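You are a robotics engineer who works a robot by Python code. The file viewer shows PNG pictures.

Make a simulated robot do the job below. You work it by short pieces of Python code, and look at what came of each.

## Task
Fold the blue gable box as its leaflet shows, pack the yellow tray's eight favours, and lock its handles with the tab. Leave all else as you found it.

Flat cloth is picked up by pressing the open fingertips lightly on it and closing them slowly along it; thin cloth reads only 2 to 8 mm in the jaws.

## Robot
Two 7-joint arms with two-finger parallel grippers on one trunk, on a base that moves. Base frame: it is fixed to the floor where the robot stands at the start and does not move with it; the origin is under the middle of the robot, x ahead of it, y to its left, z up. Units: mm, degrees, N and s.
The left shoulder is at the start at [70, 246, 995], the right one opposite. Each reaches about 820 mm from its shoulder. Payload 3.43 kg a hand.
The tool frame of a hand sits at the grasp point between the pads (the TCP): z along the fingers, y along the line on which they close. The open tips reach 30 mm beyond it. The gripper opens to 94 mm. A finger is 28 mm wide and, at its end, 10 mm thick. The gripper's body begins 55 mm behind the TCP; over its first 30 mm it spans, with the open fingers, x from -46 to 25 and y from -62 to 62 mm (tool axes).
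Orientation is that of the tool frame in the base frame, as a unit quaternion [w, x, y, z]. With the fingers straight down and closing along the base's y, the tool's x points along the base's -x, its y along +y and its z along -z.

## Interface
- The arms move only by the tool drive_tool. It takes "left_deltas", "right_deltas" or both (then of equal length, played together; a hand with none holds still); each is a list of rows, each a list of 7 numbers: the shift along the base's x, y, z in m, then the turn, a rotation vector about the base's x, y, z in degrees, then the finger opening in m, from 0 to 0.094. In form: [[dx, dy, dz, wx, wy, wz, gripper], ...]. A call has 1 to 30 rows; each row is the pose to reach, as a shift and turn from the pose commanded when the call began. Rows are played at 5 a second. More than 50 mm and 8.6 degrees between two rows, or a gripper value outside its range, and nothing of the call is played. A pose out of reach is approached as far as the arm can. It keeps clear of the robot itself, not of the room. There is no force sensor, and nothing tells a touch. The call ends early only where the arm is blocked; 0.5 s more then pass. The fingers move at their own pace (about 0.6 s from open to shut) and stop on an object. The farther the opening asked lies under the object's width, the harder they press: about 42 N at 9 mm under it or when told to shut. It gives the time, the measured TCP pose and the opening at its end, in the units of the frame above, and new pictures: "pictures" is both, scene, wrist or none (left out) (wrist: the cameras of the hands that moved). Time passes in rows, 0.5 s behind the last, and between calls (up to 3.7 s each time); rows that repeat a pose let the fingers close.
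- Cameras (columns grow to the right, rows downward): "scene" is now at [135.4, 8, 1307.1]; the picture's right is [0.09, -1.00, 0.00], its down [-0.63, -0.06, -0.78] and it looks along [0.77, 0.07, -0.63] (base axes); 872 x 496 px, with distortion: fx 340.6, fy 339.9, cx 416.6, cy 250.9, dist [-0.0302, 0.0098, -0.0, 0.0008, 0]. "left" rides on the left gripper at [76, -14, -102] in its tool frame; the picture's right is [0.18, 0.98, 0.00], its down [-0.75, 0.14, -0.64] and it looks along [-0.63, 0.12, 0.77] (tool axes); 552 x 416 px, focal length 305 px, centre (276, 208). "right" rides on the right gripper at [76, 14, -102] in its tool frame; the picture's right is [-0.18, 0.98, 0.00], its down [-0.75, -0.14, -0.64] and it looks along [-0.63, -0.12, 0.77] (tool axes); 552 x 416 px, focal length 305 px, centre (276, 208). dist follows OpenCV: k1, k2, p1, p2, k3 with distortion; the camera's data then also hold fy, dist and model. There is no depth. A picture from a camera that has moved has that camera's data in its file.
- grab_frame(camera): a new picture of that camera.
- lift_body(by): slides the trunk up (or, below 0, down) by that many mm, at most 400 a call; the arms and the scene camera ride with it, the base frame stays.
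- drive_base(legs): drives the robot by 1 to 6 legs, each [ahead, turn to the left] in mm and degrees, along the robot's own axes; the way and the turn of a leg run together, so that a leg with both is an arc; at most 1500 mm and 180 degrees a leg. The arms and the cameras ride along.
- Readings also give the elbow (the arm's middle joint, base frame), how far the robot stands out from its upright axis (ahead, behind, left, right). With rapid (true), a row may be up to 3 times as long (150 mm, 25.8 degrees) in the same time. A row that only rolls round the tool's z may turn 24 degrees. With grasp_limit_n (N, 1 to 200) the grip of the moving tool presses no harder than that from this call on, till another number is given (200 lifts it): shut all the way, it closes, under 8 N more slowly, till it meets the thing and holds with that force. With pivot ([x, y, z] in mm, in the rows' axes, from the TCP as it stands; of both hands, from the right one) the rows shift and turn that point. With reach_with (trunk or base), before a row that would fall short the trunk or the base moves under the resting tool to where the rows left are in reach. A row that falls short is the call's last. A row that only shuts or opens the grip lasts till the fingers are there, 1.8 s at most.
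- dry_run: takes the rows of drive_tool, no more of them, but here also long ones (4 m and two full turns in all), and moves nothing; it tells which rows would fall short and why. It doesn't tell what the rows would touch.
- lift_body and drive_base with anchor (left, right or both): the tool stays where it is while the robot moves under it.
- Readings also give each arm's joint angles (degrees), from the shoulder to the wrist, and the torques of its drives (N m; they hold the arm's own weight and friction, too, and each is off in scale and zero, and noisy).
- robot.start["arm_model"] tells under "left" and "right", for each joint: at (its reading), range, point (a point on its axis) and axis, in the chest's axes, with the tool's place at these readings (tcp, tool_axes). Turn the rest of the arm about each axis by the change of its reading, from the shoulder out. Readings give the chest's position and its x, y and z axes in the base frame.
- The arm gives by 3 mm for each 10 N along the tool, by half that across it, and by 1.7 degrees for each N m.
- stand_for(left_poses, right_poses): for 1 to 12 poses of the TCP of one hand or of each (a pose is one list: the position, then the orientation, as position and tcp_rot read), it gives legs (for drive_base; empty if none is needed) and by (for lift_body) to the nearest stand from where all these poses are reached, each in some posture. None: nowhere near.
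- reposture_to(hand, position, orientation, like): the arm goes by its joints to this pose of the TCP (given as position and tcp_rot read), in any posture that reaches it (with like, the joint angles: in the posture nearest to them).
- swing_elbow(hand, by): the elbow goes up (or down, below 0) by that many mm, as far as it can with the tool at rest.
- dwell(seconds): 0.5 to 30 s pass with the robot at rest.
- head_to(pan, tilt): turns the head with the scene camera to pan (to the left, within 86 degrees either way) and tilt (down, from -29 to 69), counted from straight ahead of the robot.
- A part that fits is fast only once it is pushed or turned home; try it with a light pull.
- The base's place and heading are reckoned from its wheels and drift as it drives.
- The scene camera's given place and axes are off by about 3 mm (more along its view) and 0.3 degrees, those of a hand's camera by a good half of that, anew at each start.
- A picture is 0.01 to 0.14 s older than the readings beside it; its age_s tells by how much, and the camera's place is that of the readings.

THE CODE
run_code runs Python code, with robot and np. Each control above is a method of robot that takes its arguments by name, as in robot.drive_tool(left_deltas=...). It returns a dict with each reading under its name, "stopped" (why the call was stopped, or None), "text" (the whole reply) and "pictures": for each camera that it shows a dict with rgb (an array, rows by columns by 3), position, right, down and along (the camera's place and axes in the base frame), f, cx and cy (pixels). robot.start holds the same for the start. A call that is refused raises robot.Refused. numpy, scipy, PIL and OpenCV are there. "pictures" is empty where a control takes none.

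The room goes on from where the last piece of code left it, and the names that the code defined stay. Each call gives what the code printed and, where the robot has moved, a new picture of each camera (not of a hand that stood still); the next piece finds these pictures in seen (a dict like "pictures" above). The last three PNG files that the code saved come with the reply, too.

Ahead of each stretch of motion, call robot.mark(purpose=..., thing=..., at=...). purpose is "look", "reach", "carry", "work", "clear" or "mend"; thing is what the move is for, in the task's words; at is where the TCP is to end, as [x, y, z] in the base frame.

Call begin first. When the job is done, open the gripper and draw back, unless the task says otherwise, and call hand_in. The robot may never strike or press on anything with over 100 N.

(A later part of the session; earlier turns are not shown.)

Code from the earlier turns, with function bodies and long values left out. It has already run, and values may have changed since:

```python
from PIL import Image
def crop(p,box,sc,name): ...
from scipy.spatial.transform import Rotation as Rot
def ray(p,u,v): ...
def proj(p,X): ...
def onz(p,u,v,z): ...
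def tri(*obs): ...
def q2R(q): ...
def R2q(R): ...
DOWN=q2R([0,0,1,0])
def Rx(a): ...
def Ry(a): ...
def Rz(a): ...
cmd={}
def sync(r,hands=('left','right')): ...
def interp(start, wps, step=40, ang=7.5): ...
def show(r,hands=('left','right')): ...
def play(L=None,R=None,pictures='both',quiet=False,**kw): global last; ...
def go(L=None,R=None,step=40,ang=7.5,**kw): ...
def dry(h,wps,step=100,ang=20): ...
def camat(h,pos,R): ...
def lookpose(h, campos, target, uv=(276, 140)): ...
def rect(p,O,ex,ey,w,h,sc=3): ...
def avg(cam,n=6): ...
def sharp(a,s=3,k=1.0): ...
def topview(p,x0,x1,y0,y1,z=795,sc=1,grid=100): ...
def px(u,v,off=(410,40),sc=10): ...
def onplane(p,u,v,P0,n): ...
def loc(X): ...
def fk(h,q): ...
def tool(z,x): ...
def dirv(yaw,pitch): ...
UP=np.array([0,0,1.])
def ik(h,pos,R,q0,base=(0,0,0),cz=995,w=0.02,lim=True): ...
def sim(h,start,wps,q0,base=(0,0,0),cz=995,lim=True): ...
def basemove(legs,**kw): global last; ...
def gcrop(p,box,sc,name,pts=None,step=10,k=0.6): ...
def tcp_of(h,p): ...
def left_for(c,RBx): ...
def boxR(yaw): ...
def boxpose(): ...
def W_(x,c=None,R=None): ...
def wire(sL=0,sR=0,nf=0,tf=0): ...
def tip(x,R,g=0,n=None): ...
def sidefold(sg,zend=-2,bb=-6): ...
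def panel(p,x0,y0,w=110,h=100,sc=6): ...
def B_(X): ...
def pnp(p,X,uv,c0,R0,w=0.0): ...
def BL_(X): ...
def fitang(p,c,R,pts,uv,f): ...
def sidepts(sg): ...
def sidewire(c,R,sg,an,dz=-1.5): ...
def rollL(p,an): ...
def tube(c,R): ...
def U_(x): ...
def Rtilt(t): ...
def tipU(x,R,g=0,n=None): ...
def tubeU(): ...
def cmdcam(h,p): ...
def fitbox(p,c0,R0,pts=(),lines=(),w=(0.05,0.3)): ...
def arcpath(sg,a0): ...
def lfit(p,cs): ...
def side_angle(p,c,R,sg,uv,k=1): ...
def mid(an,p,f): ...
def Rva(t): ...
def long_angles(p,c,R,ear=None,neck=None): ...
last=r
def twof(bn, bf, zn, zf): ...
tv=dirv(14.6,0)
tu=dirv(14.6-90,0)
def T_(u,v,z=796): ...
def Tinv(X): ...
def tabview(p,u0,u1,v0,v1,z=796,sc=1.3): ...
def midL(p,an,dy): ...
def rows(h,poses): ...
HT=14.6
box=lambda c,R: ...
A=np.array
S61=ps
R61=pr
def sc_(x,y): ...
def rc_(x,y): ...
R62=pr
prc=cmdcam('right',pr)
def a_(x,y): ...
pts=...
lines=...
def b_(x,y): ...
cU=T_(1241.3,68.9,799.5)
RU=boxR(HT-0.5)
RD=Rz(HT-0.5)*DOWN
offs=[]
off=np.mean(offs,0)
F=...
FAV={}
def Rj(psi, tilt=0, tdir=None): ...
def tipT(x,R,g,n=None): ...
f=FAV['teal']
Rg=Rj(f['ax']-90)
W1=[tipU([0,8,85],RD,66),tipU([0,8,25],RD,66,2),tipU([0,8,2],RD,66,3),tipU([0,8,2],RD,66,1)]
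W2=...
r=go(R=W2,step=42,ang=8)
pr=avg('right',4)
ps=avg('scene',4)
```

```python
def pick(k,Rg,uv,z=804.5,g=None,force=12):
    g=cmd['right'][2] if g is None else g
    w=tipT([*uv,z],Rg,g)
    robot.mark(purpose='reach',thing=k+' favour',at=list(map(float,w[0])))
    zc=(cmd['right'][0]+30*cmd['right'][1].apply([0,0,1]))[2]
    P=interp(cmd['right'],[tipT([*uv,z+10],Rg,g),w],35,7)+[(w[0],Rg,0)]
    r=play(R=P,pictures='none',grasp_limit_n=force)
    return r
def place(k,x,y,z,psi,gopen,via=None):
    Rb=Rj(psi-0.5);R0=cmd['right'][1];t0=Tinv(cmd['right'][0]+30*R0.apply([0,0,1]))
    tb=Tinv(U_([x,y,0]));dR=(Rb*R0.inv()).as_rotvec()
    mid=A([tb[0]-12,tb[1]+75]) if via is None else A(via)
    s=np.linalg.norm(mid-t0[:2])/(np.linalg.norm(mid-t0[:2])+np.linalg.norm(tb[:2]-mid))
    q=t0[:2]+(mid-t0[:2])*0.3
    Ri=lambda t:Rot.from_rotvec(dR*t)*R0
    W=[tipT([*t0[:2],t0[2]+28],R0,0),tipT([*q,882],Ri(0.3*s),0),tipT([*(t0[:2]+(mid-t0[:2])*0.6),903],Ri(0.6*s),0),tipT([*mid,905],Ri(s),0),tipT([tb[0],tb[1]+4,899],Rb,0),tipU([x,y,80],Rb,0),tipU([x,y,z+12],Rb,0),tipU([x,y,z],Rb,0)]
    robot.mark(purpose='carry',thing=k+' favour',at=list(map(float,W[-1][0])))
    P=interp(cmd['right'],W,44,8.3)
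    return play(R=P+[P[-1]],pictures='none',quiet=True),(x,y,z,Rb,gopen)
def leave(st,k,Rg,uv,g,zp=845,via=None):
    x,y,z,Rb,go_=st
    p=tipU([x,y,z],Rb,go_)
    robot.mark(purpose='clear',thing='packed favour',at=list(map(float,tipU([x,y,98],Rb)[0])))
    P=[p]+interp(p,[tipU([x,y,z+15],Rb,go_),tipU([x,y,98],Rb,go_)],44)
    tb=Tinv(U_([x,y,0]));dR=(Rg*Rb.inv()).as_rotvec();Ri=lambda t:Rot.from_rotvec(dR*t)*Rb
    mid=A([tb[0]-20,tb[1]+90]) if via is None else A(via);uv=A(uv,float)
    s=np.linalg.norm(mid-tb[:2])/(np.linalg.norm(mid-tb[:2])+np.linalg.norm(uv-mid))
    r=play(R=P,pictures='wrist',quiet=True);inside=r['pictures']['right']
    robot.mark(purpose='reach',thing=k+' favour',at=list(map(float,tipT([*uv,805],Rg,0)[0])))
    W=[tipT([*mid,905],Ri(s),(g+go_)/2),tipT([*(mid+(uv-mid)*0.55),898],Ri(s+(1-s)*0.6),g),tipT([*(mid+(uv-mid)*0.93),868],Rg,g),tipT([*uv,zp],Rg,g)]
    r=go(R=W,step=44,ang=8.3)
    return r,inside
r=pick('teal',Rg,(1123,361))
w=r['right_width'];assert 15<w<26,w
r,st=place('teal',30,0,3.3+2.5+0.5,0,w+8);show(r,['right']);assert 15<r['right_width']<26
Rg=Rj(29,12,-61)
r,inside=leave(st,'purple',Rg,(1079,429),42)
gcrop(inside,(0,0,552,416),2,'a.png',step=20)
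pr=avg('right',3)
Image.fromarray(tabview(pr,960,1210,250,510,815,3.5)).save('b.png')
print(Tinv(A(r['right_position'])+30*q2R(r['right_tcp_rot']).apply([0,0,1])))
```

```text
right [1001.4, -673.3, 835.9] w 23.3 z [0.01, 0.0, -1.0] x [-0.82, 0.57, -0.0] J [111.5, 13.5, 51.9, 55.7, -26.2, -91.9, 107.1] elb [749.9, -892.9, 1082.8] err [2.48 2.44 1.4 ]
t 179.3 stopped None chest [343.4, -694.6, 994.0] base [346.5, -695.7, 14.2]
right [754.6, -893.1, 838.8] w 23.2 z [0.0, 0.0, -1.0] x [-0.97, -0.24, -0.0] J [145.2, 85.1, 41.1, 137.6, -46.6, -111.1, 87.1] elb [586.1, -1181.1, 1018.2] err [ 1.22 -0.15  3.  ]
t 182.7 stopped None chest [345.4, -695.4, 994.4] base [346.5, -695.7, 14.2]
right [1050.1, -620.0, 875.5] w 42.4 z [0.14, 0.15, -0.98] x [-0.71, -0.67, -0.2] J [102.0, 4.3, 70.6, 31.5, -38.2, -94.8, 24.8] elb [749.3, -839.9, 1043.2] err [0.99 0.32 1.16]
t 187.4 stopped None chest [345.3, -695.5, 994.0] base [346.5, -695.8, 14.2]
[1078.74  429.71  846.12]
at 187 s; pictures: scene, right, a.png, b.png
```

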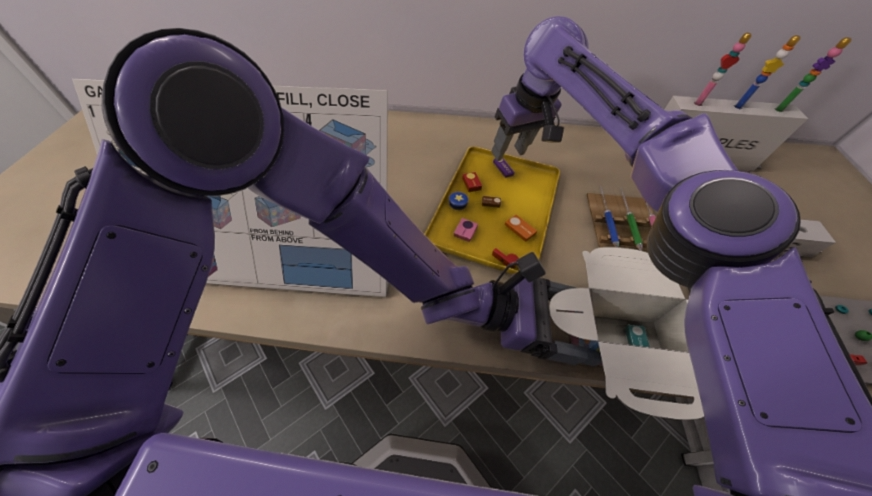

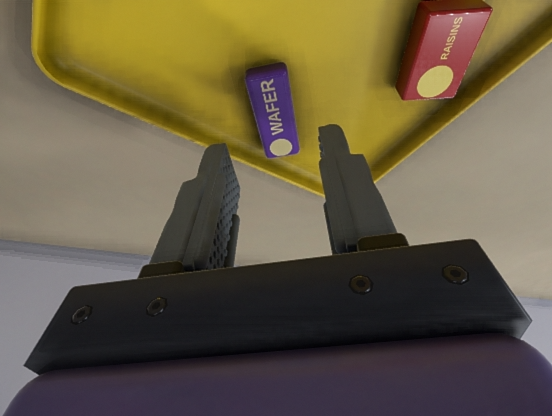

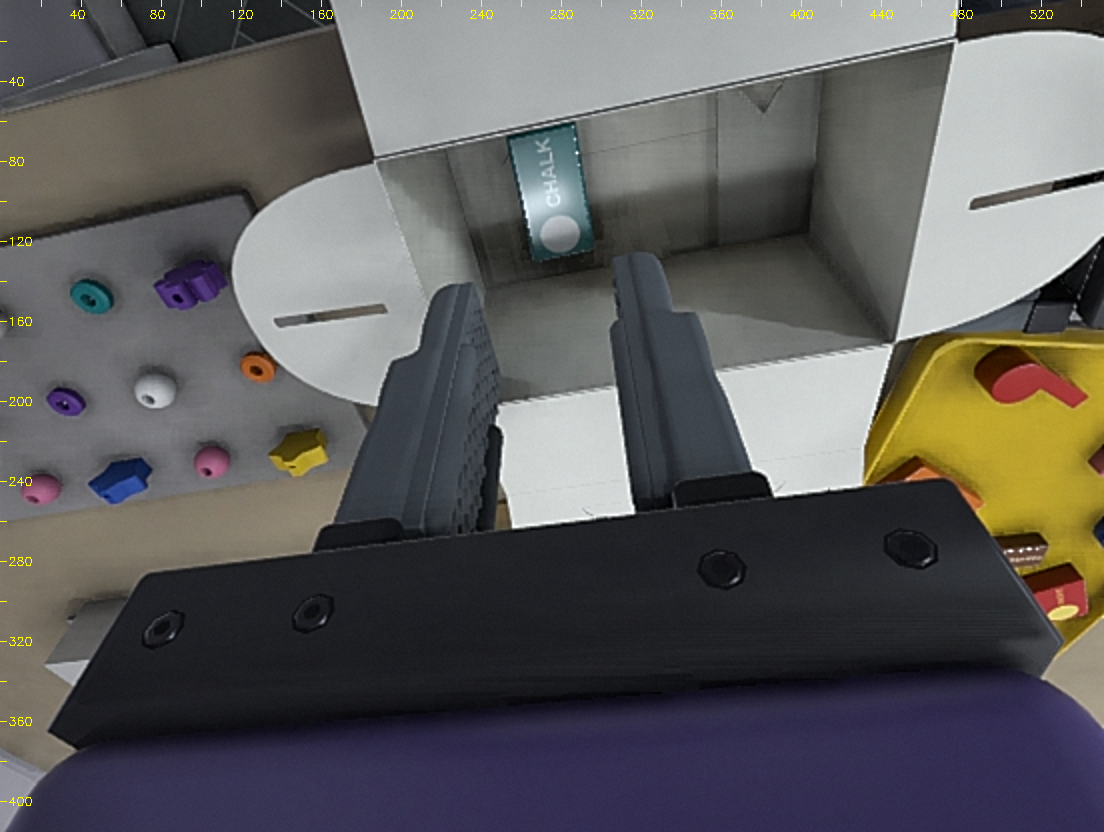

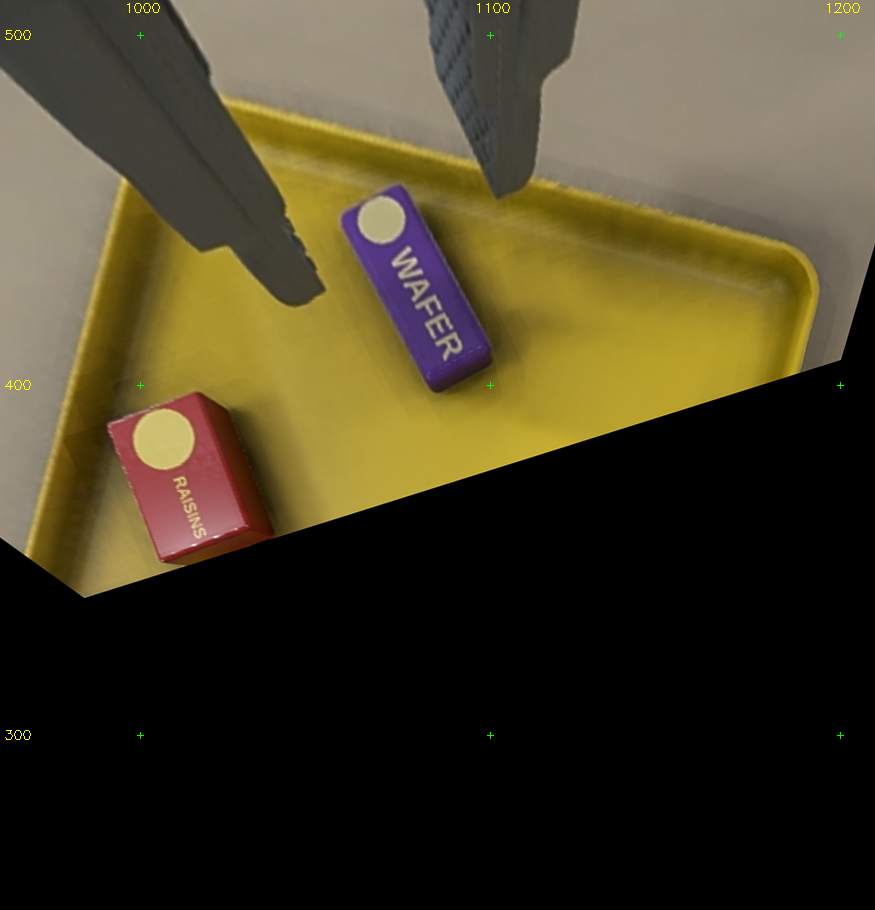

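```python
r=pick('purple',Rg,(1079,429.5),z=807)
w=r['right_width'];assert 15<w<26,w
r,st=place('purple',-31,0,11,0,w+8);show(r,['right']);assert 15<r['right_width']<26
Rg=Rj(0)
r,inside=leave(st,'brown',Rg,(1053,323),52)
gcrop(inside,(0,0,552,416),2,'a.png',step=20)
pr=avg('right',3)
Image.fromarray(tabview(pr,920,1170,200,460,815,3.5)).save('b.png')
print(Tinv(A(r['right_position'])+30*q2R(r['right_tcp_rot']).apply([0,0,1])))
```

```text
right [1051.6, -619.4, 836.5] w 21.1 z [0.15, 0.15, -0.98] x [-0.71, -0.67, -0.21] J [99.5, 5.3, 68.2, 34.0, -40.3, -88.9, 23.3] elb [754.5, -844.6, 1028.7] err [2.   0.8  0.16]
t 190.3 stopped None chest [345.4, -695.3, 994.0] base [346.5, -695.8, 14.2]
right [740.3, -833.4, 840.0] w 21.1 z [-0.0, 0.0, -1.0] x [-0.97, -0.24, 0.0] J [139.0, 69.4, 47.1, 138.0, -46.7, -97.3, 91.2] elb [630.6, -1145.6, 1071.5] err [ 1.78  0.38 -0.5 ]
t 193.9 stopped None chest [345.0, -695.2, 996.2] base [346.5, -695.8, 14.2]
right [946.7, -619.7, 875.2] w 52.2 z [-0.0, 0.0, -1.0] x [-0.97, -0.24, -0.0] J [113.8, 12.2, 61.4, 62.8, -28.4, -98.1, 72.6] elb [744.9, -885.0, 1098.3] err [ 2.2  -2.12  0.2 ]
t 197.9 stopped None chest [344.4, -694.9, 992.7] base [346.5, -695.8, 14.2]
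[1055.55  324.6   845.2 ]
at 198 s; pictures: scene, right, a.png, b.png
```

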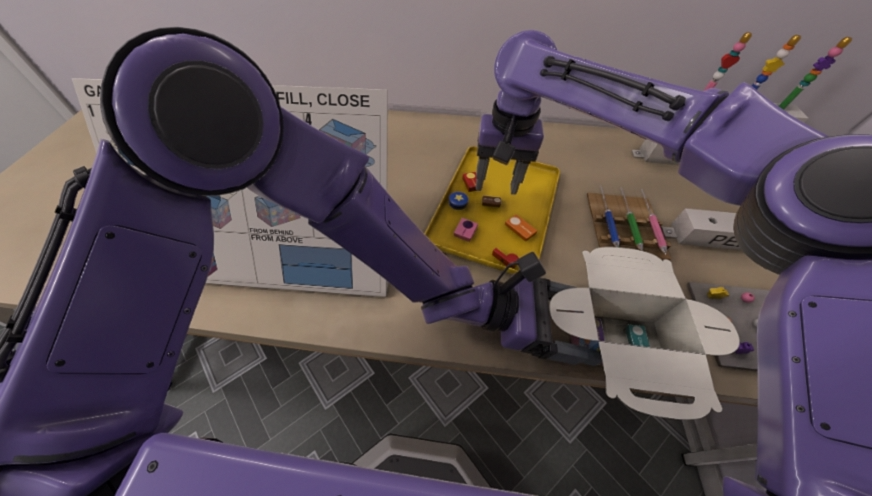

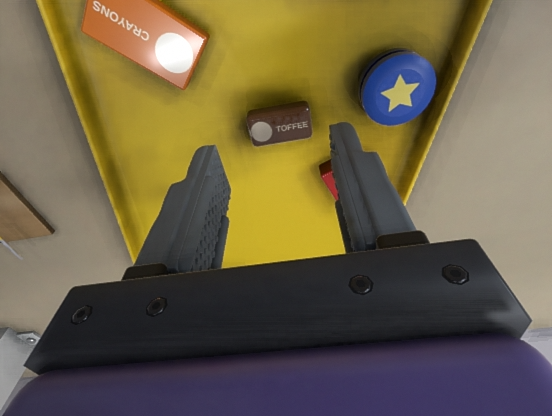

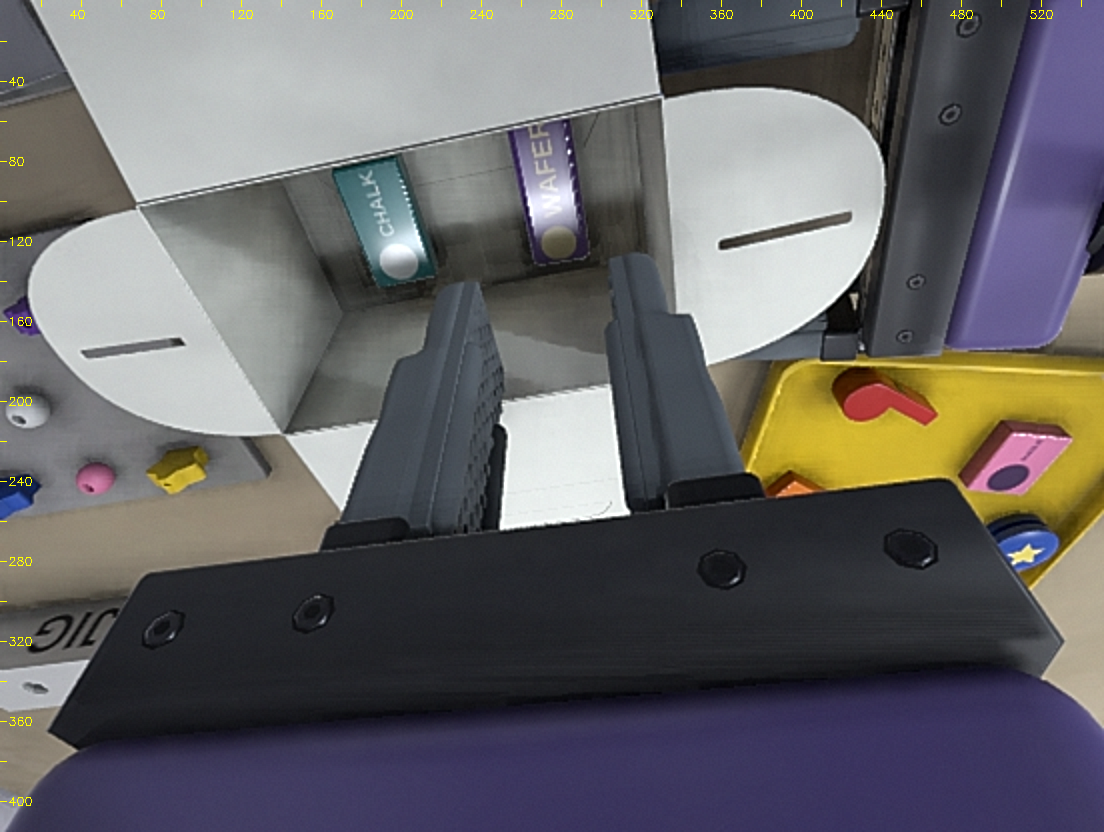

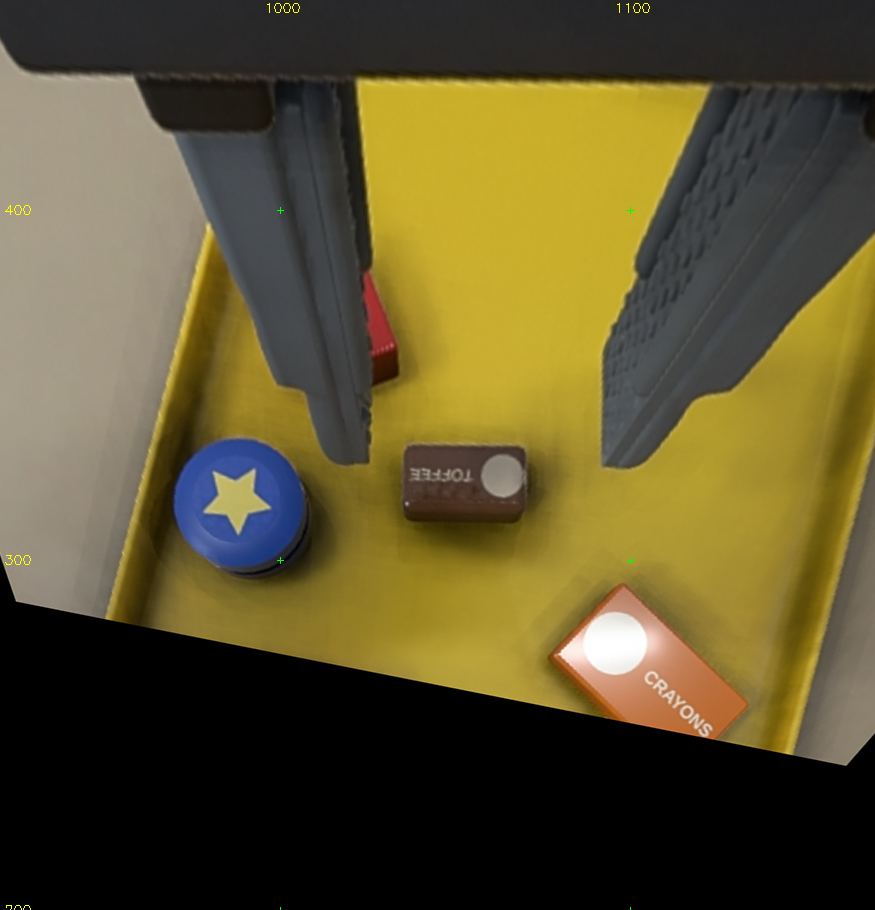

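```python
r=pick('brown',Rg,(1051.5,323.5),z=805.5)
w=r['right_width'];assert 30<w<39,w
r,st=place('brown',-1,-0.5,4.5,90,w+6);show(r,['right']);assert 30<r['right_width']<39
Rg=Rj(46)
r,inside=leave(st,'orange',Rg,(1106,266),48)
gcrop(inside,(0,0,552,416),2,'a.png',step=20)
pr=avg('right',3)
Image.fromarray(tabview(pr,940,1190,140,400,814,3.5)).save('b.png')
print(Tinv(A(r['right_position'])+30*q2R(r['right_tcp_rot']).apply([0,0,1])))
```

```text
right [945.6, -618.1, 836.7] w 35.4 z [0.0, 0.01, -1.0] x [-0.97, -0.25, -0.0] J [111.3, 12.5, 59.4, 65.1, -32.0, -91.7, 70.6] elb [747.8, -886.5, 1085.8] err [ 1.  -2.1  1.2]
t 200.3 stopped None chest [344.4, -694.9, 992.8] base [346.5, -695.8, 14.2]
right [745.3, -861.8, 836.0] w 35.5 z [-0.0, -0.0, -1.0] x [0.24, -0.97, 0.0] J [120.6, 79.5, 64.9, 138.4, -47.4, -109.1, 3.3] elb [616.0, -1170.9, 1022.8] err [-0.04  1.2   2.  ]
t 204.4 stopped None chest [343.7, -696.2, 995.7] base [346.5, -695.8, 14.2]
right [903.4, -681.3, 877.1] w 48.1 z [-0.01, -0.0, -1.0] x [-0.5, -0.87, 0.01] J [115.4, 29.7, 67.6, 86.2, -36.0, -100.3, 35.7] elb [742.8, -973.2, 1097.9] err [0.7  1.94 2.1 ]
t 207.9 stopped None chest [343.6, -696.1, 994.4] base [346.5, -695.8, 14.2]
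[1104.31  266.92  847.1 ]
at 208 s; pictures: scene, right, a.png, b.png
```

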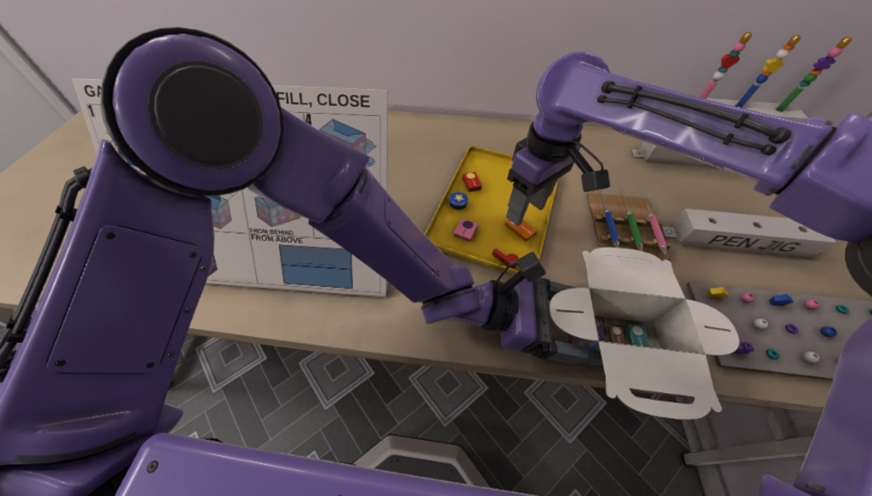

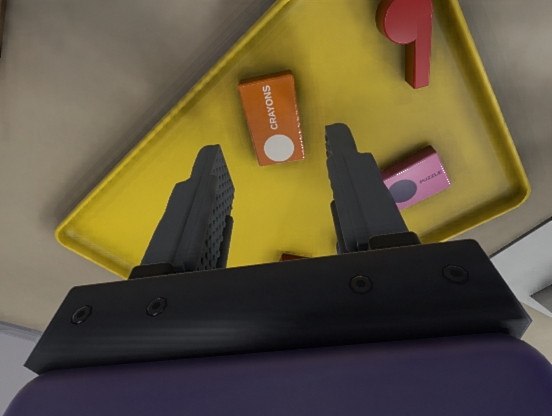

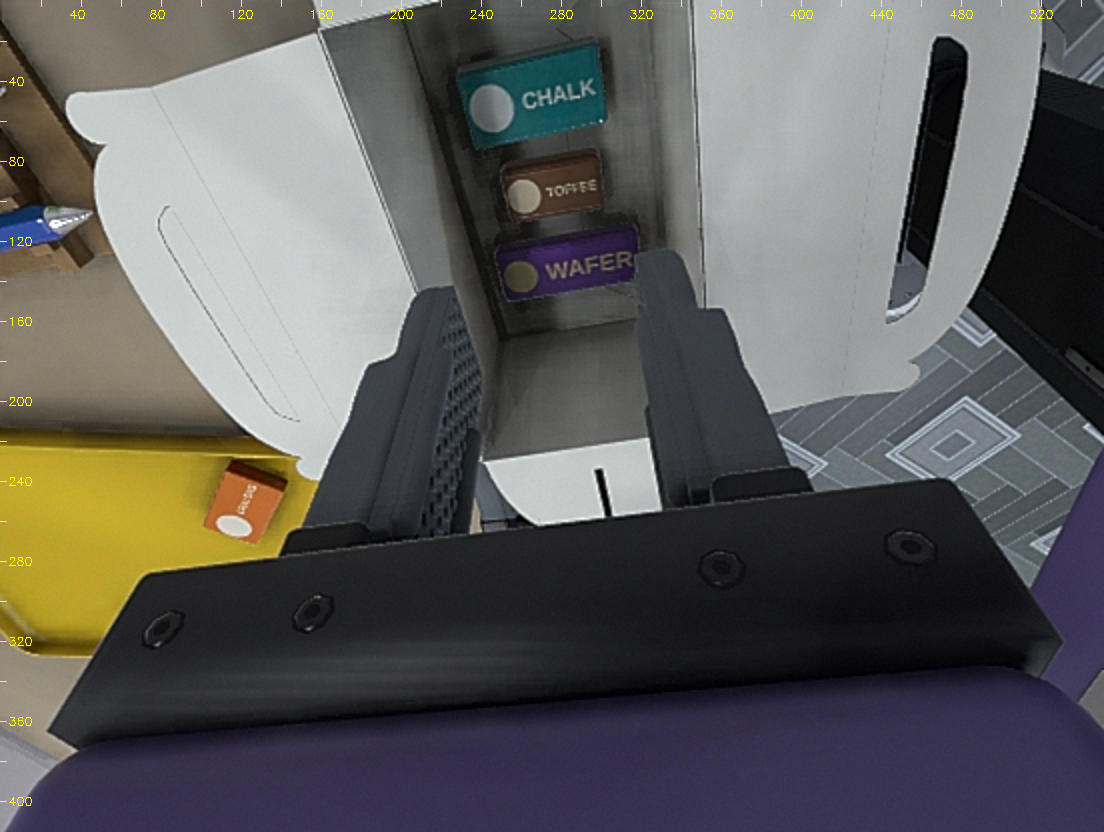

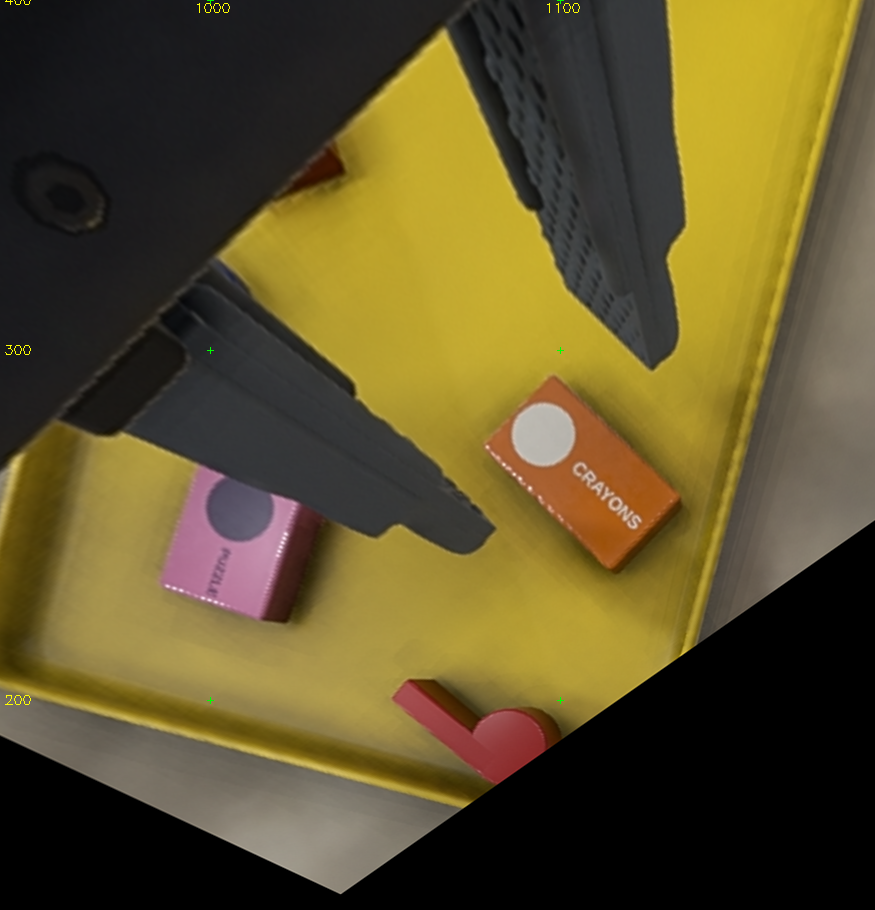

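```python
R70=inside
r=pick('orange',Rg,(1107,265),z=804.5)
w=r['right_width'];assert 24<w<34,w
r,st=place('orange',-22,0,17.5,0,w+8);show(r,['right']);assert 24<r['right_width']<34
Rg=Rj(-18)
r,inside=leave(st,'pink',Rg,(1008.5,246),52,via=(1185,175))
gcrop(inside,(0,0,552,416),2,'a.png',step=20)
pr=avg('right',3)
Image.fromarray(tabview(pr,900,1150,120,380,815.5,3.5)).save('b.png')
print(Tinv(A(r['right_position'])+30*q2R(r['right_tcp_rot']).apply([0,0,1])))
```

```text
right [903.0, -682.1, 835.6] w 29.5 z [-0.01, -0.0, -1.0] x [-0.5, -0.87, 0.01] J [110.9, 30.5, 67.2, 88.0, -42.3, -95.3, 34.9] elb [746.8, -975.7, 1077.0] err [1.02 2.36 1.1 ]
t 210.2 stopped None chest [344.0, -695.1, 994.2] base [346.5, -695.8, 14.2]
right [743.7, -840.0, 847.8] w 29.5 z [-0.0, 0.01, -1.0] x [-0.97, -0.24, 0.0] J [141.1, 71.2, 46.3, 137.7, -45.0, -99.8, 90.8] elb [624.5, -1154.4, 1070.4] err [2.99 2.51 0.8 ]
t 213.3 stopped None chest [343.9, -695.0, 995.6] base [346.5, -695.8, 14.2]
right [862.0, -592.8, 875.1] w 52.3 z [0.0, 0.0, -1.0] x [-1.0, 0.07, 0.0] J [122.2, 12.8, 58.8, 81.7, -28.1, -88.9, 99.5] elb [728.1, -889.9, 1135.3] err [3.23 1.13 0.1 ]
t 217.2 stopped None chest [345.4, -696.4, 995.1] base [346.5, -695.8, 14.2]
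[1008.11  249.45  845.1 ]
at 217 s; pictures: scene, right, a.png, b.png
```

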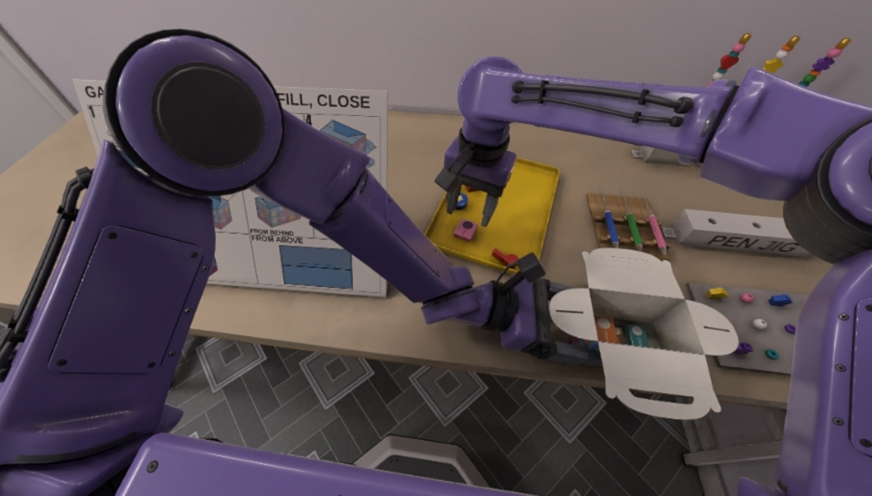

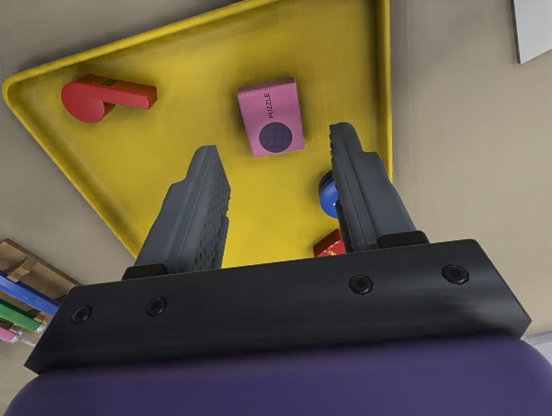

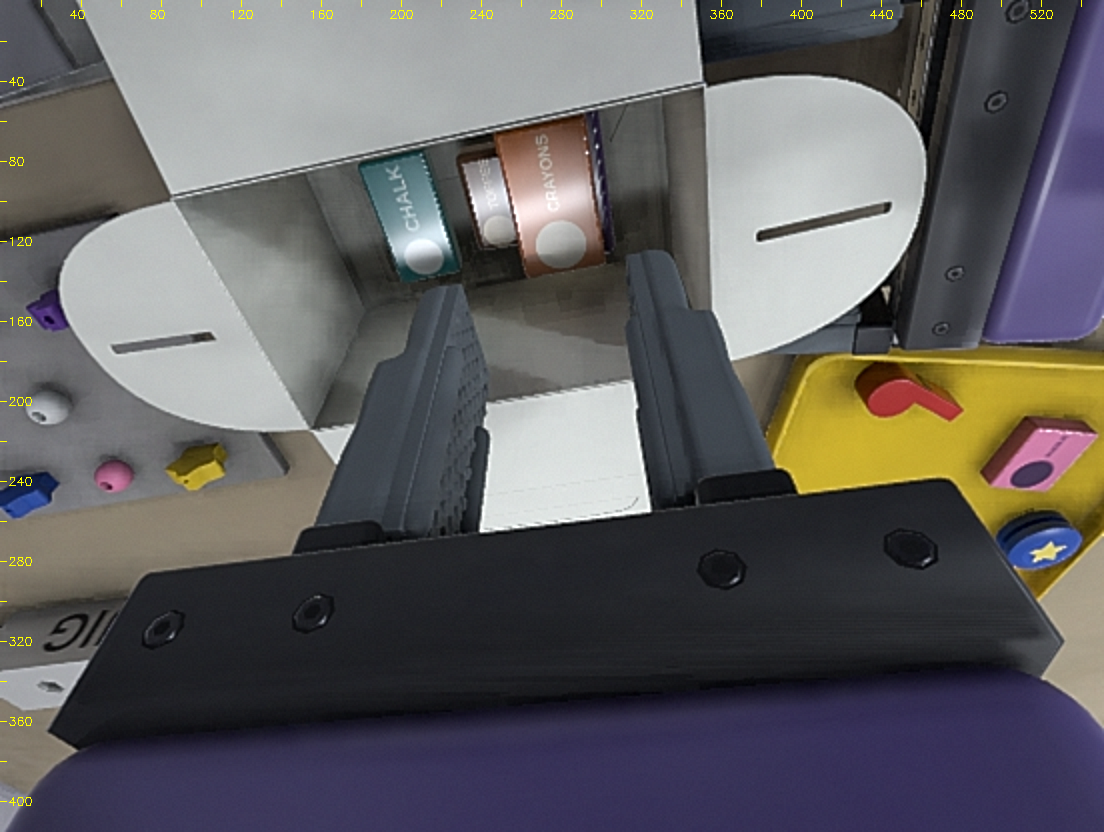

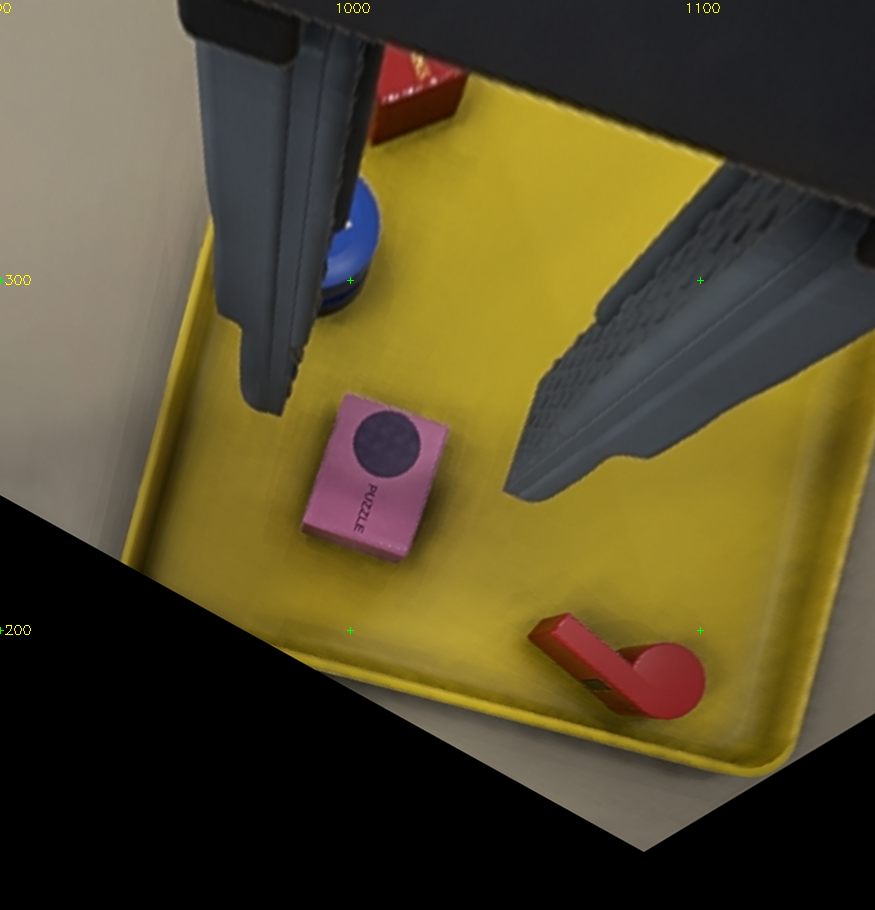

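```python
r=pick('pink',Rg,(1007.5,243),z=805.3)
w=r['right_width'];assert 26<w<36,w
r,st=place('pink',25.5,-3,17.5,0,w+7,via=(1190,170));show(r,['right']);assert 26<r['right_width']<36
Rg=Rj(-17,14,73)
r,inside=leave(st,'whistle',Rg,(1076,194),66,zp=848,via=(1215,150))
gcrop(inside,(0,0,552,416),2,'a.png',step=20)
pr=avg('right',3)
Image.fromarray(tabview(pr,990,1170,110,260,818,6)).save('b.png')
ps=avg('scene',3);gcrop(ps,(400,100,700,400),3.4,'c.png')
print(Tinv(A(r['right_position'])+30*q2R(r['right_tcp_rot']).apply([0,0,1])))
```

```text
right [857.5, -594.2, 836.1] w 31.2 z [0.0, 0.01, -1.0] x [-1.0, 0.06, -0.0] J [119.4, 13.1, 57.4, 84.7, -33.3, -83.4, 99.7] elb [735.2, -893.6, 1122.3] err [ 1.89 -0.49  0.8 ]
t 219.8 stopped None chest [344.1, -695.1, 993.3] base [346.5, -695.8, 14.2]
right [751.2, -889.9, 848.5] w 31.1 z [-0.0, 0.0, -1.0] x [-0.97, -0.24, 0.0] J [141.3, 85.2, 46.2, 138.1, -45.1, -112.4, 88.8] elb [588.3, -1185.8, 1021.8] err [ 1.83 -0.59  1.5 ]
t 223.1 stopped None chest [344.7, -695.2, 998.8] base [346.5, -695.8, 14.2]
right [835.1, -674.5, 875.5] w 66.5 z [-0.25, 0.02, -0.97] x [-0.97, 0.04, 0.25] J [122.9, 27.7, 58.2, 91.7, -17.6, -97.5, 96.0] elb [727.6, -969.7, 1128.4] err [ 2.39 -1.84 -1.61]
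t 226.7 stopped None chest [344.3, -695.0, 994.6] base [346.5, -695.8, 14.2]
[1078.2   195.77  846.42]
at 227 s; pictures: scene, right, a.png, b.png, c.png
```

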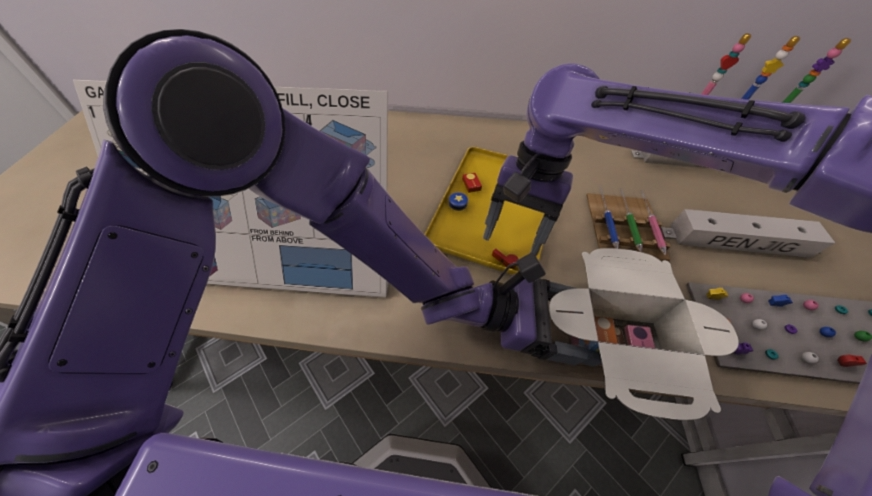

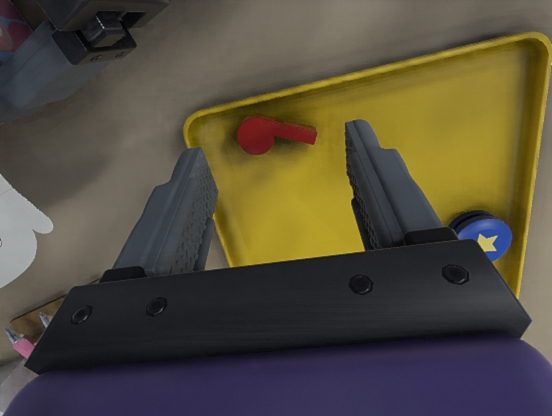

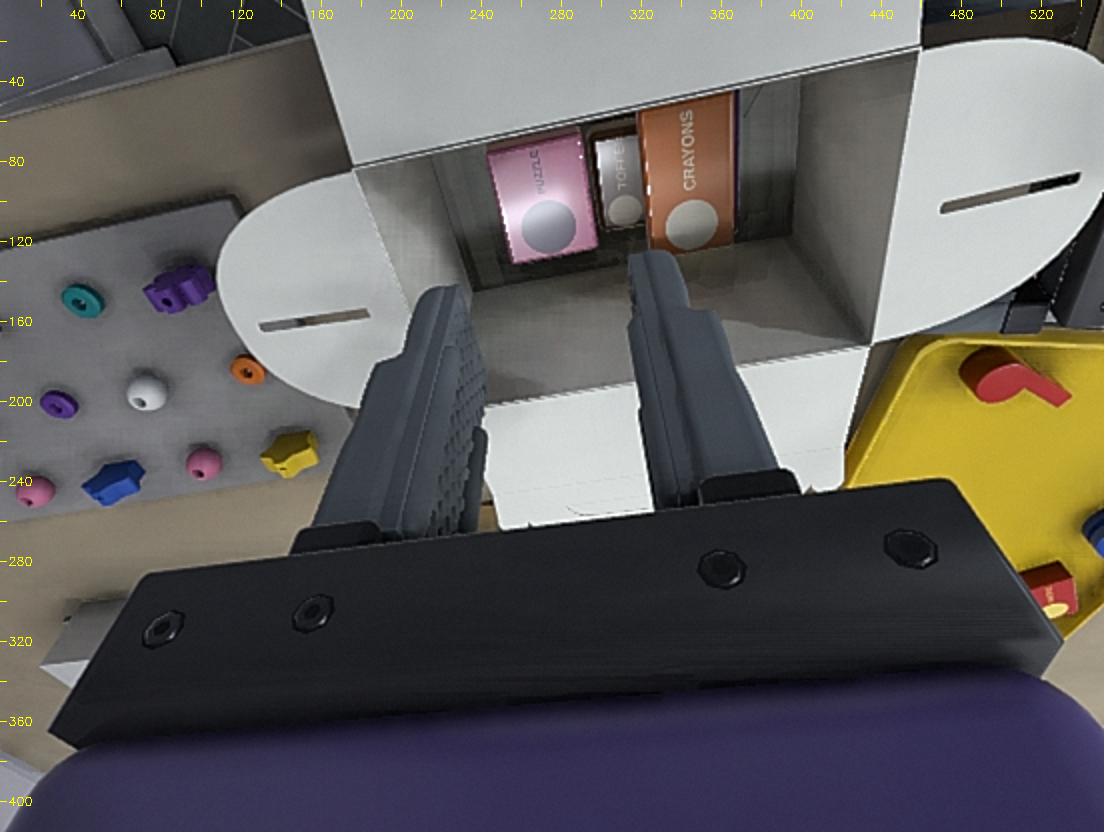

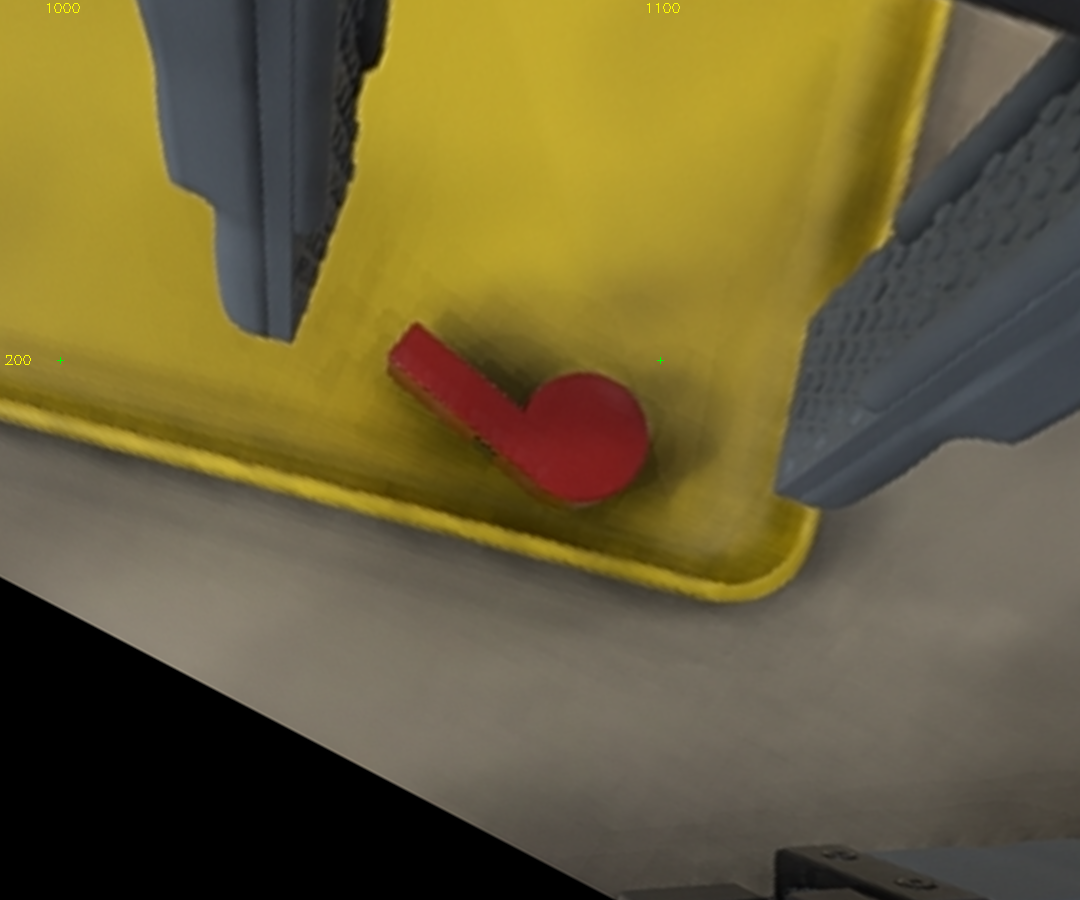

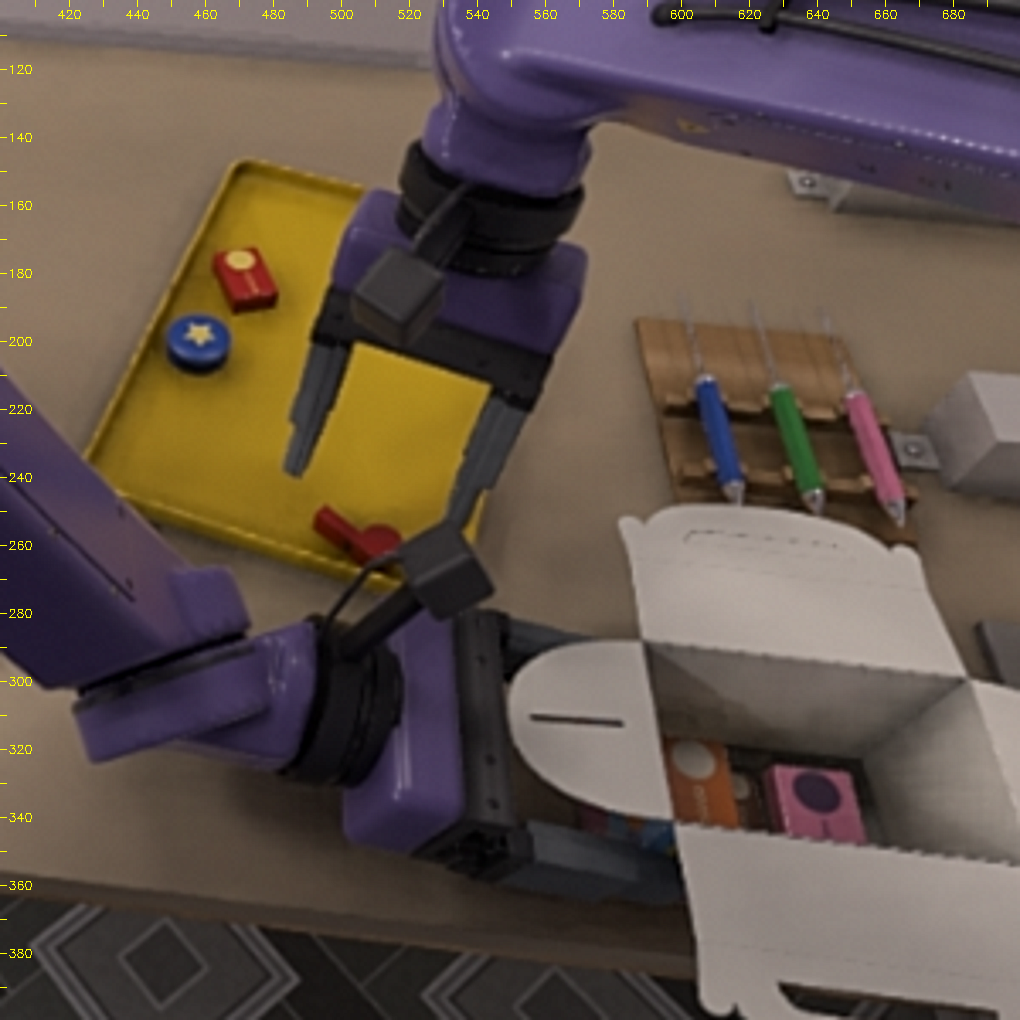

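```python
Rg=Rj(-22,14,68)
r=pick('whistle',Rg,(1076,194.3),z=808.6,g=62)
w=r['right_width'];assert 40<w<50,w
r,st=place('whistle',14,17,33,0,w+8,via=(1205,150));show(r,['right']);assert 40<r['right_width']<50
Rg=Rj(18.5,6,-71.5)
r,inside=leave(st,'red',Rg,(1012.5,373),44,via=(1205,175))
gcrop(inside,(0,0,552,416),2,'a.png',step=20)
pr=avg('right',3)
Image.fromarray(tabview(pr,930,1110,260,440,820,5)).save('b.png')
print(Tinv(A(r['right_position'])+30*q2R(r['right_tcp_rot']).apply([0,0,1])))
```

```text
right [834.4, -674.5, 837.5] w 45.5 z [-0.24, 0.04, -0.97] x [-0.96, 0.13, 0.24] J [119.6, 28.0, 56.5, 93.6, -23.3, -90.0, 98.0] elb [734.6, -966.6, 1115.0] err [ 1.45 -1.29 -0.21]
t 229.7 stopped None chest [344.4, -695.4, 996.3] base [346.5, -695.8, 14.2]
right [765.9, -874.0, 862.7] w 45.5 z [0.0, 0.0, -1.0] x [-0.97, -0.24, -0.0] J [142.4, 77.6, 47.0, 133.9, -42.2, -108.5, 87.4] elb [608.3, -1167.2, 1051.0] err [-0.07 -0.71  0.2 ]
t 232.5 stopped None chest [344.5, -696.6, 996.2] base [346.5, -695.8, 14.2]
right [980.4, -568.0, 874.2] w 45.7 z [0.09, 0.06, -0.99] x [-0.83, -0.54, -0.11] J [106.6, 1.8, 67.2, 44.3, -34.6, -97.8, 49.9] elb [741.8, -828.8, 1068.0] err [ 0.35 -0.5  -0.64]
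t 237.2 stopped None chest [344.8, -696.0, 994.7] base [346.5, -695.8, 14.2]
[1012.96  373.2   844.37]
at 237 s; pictures: scene, right, a.png, b.png
```

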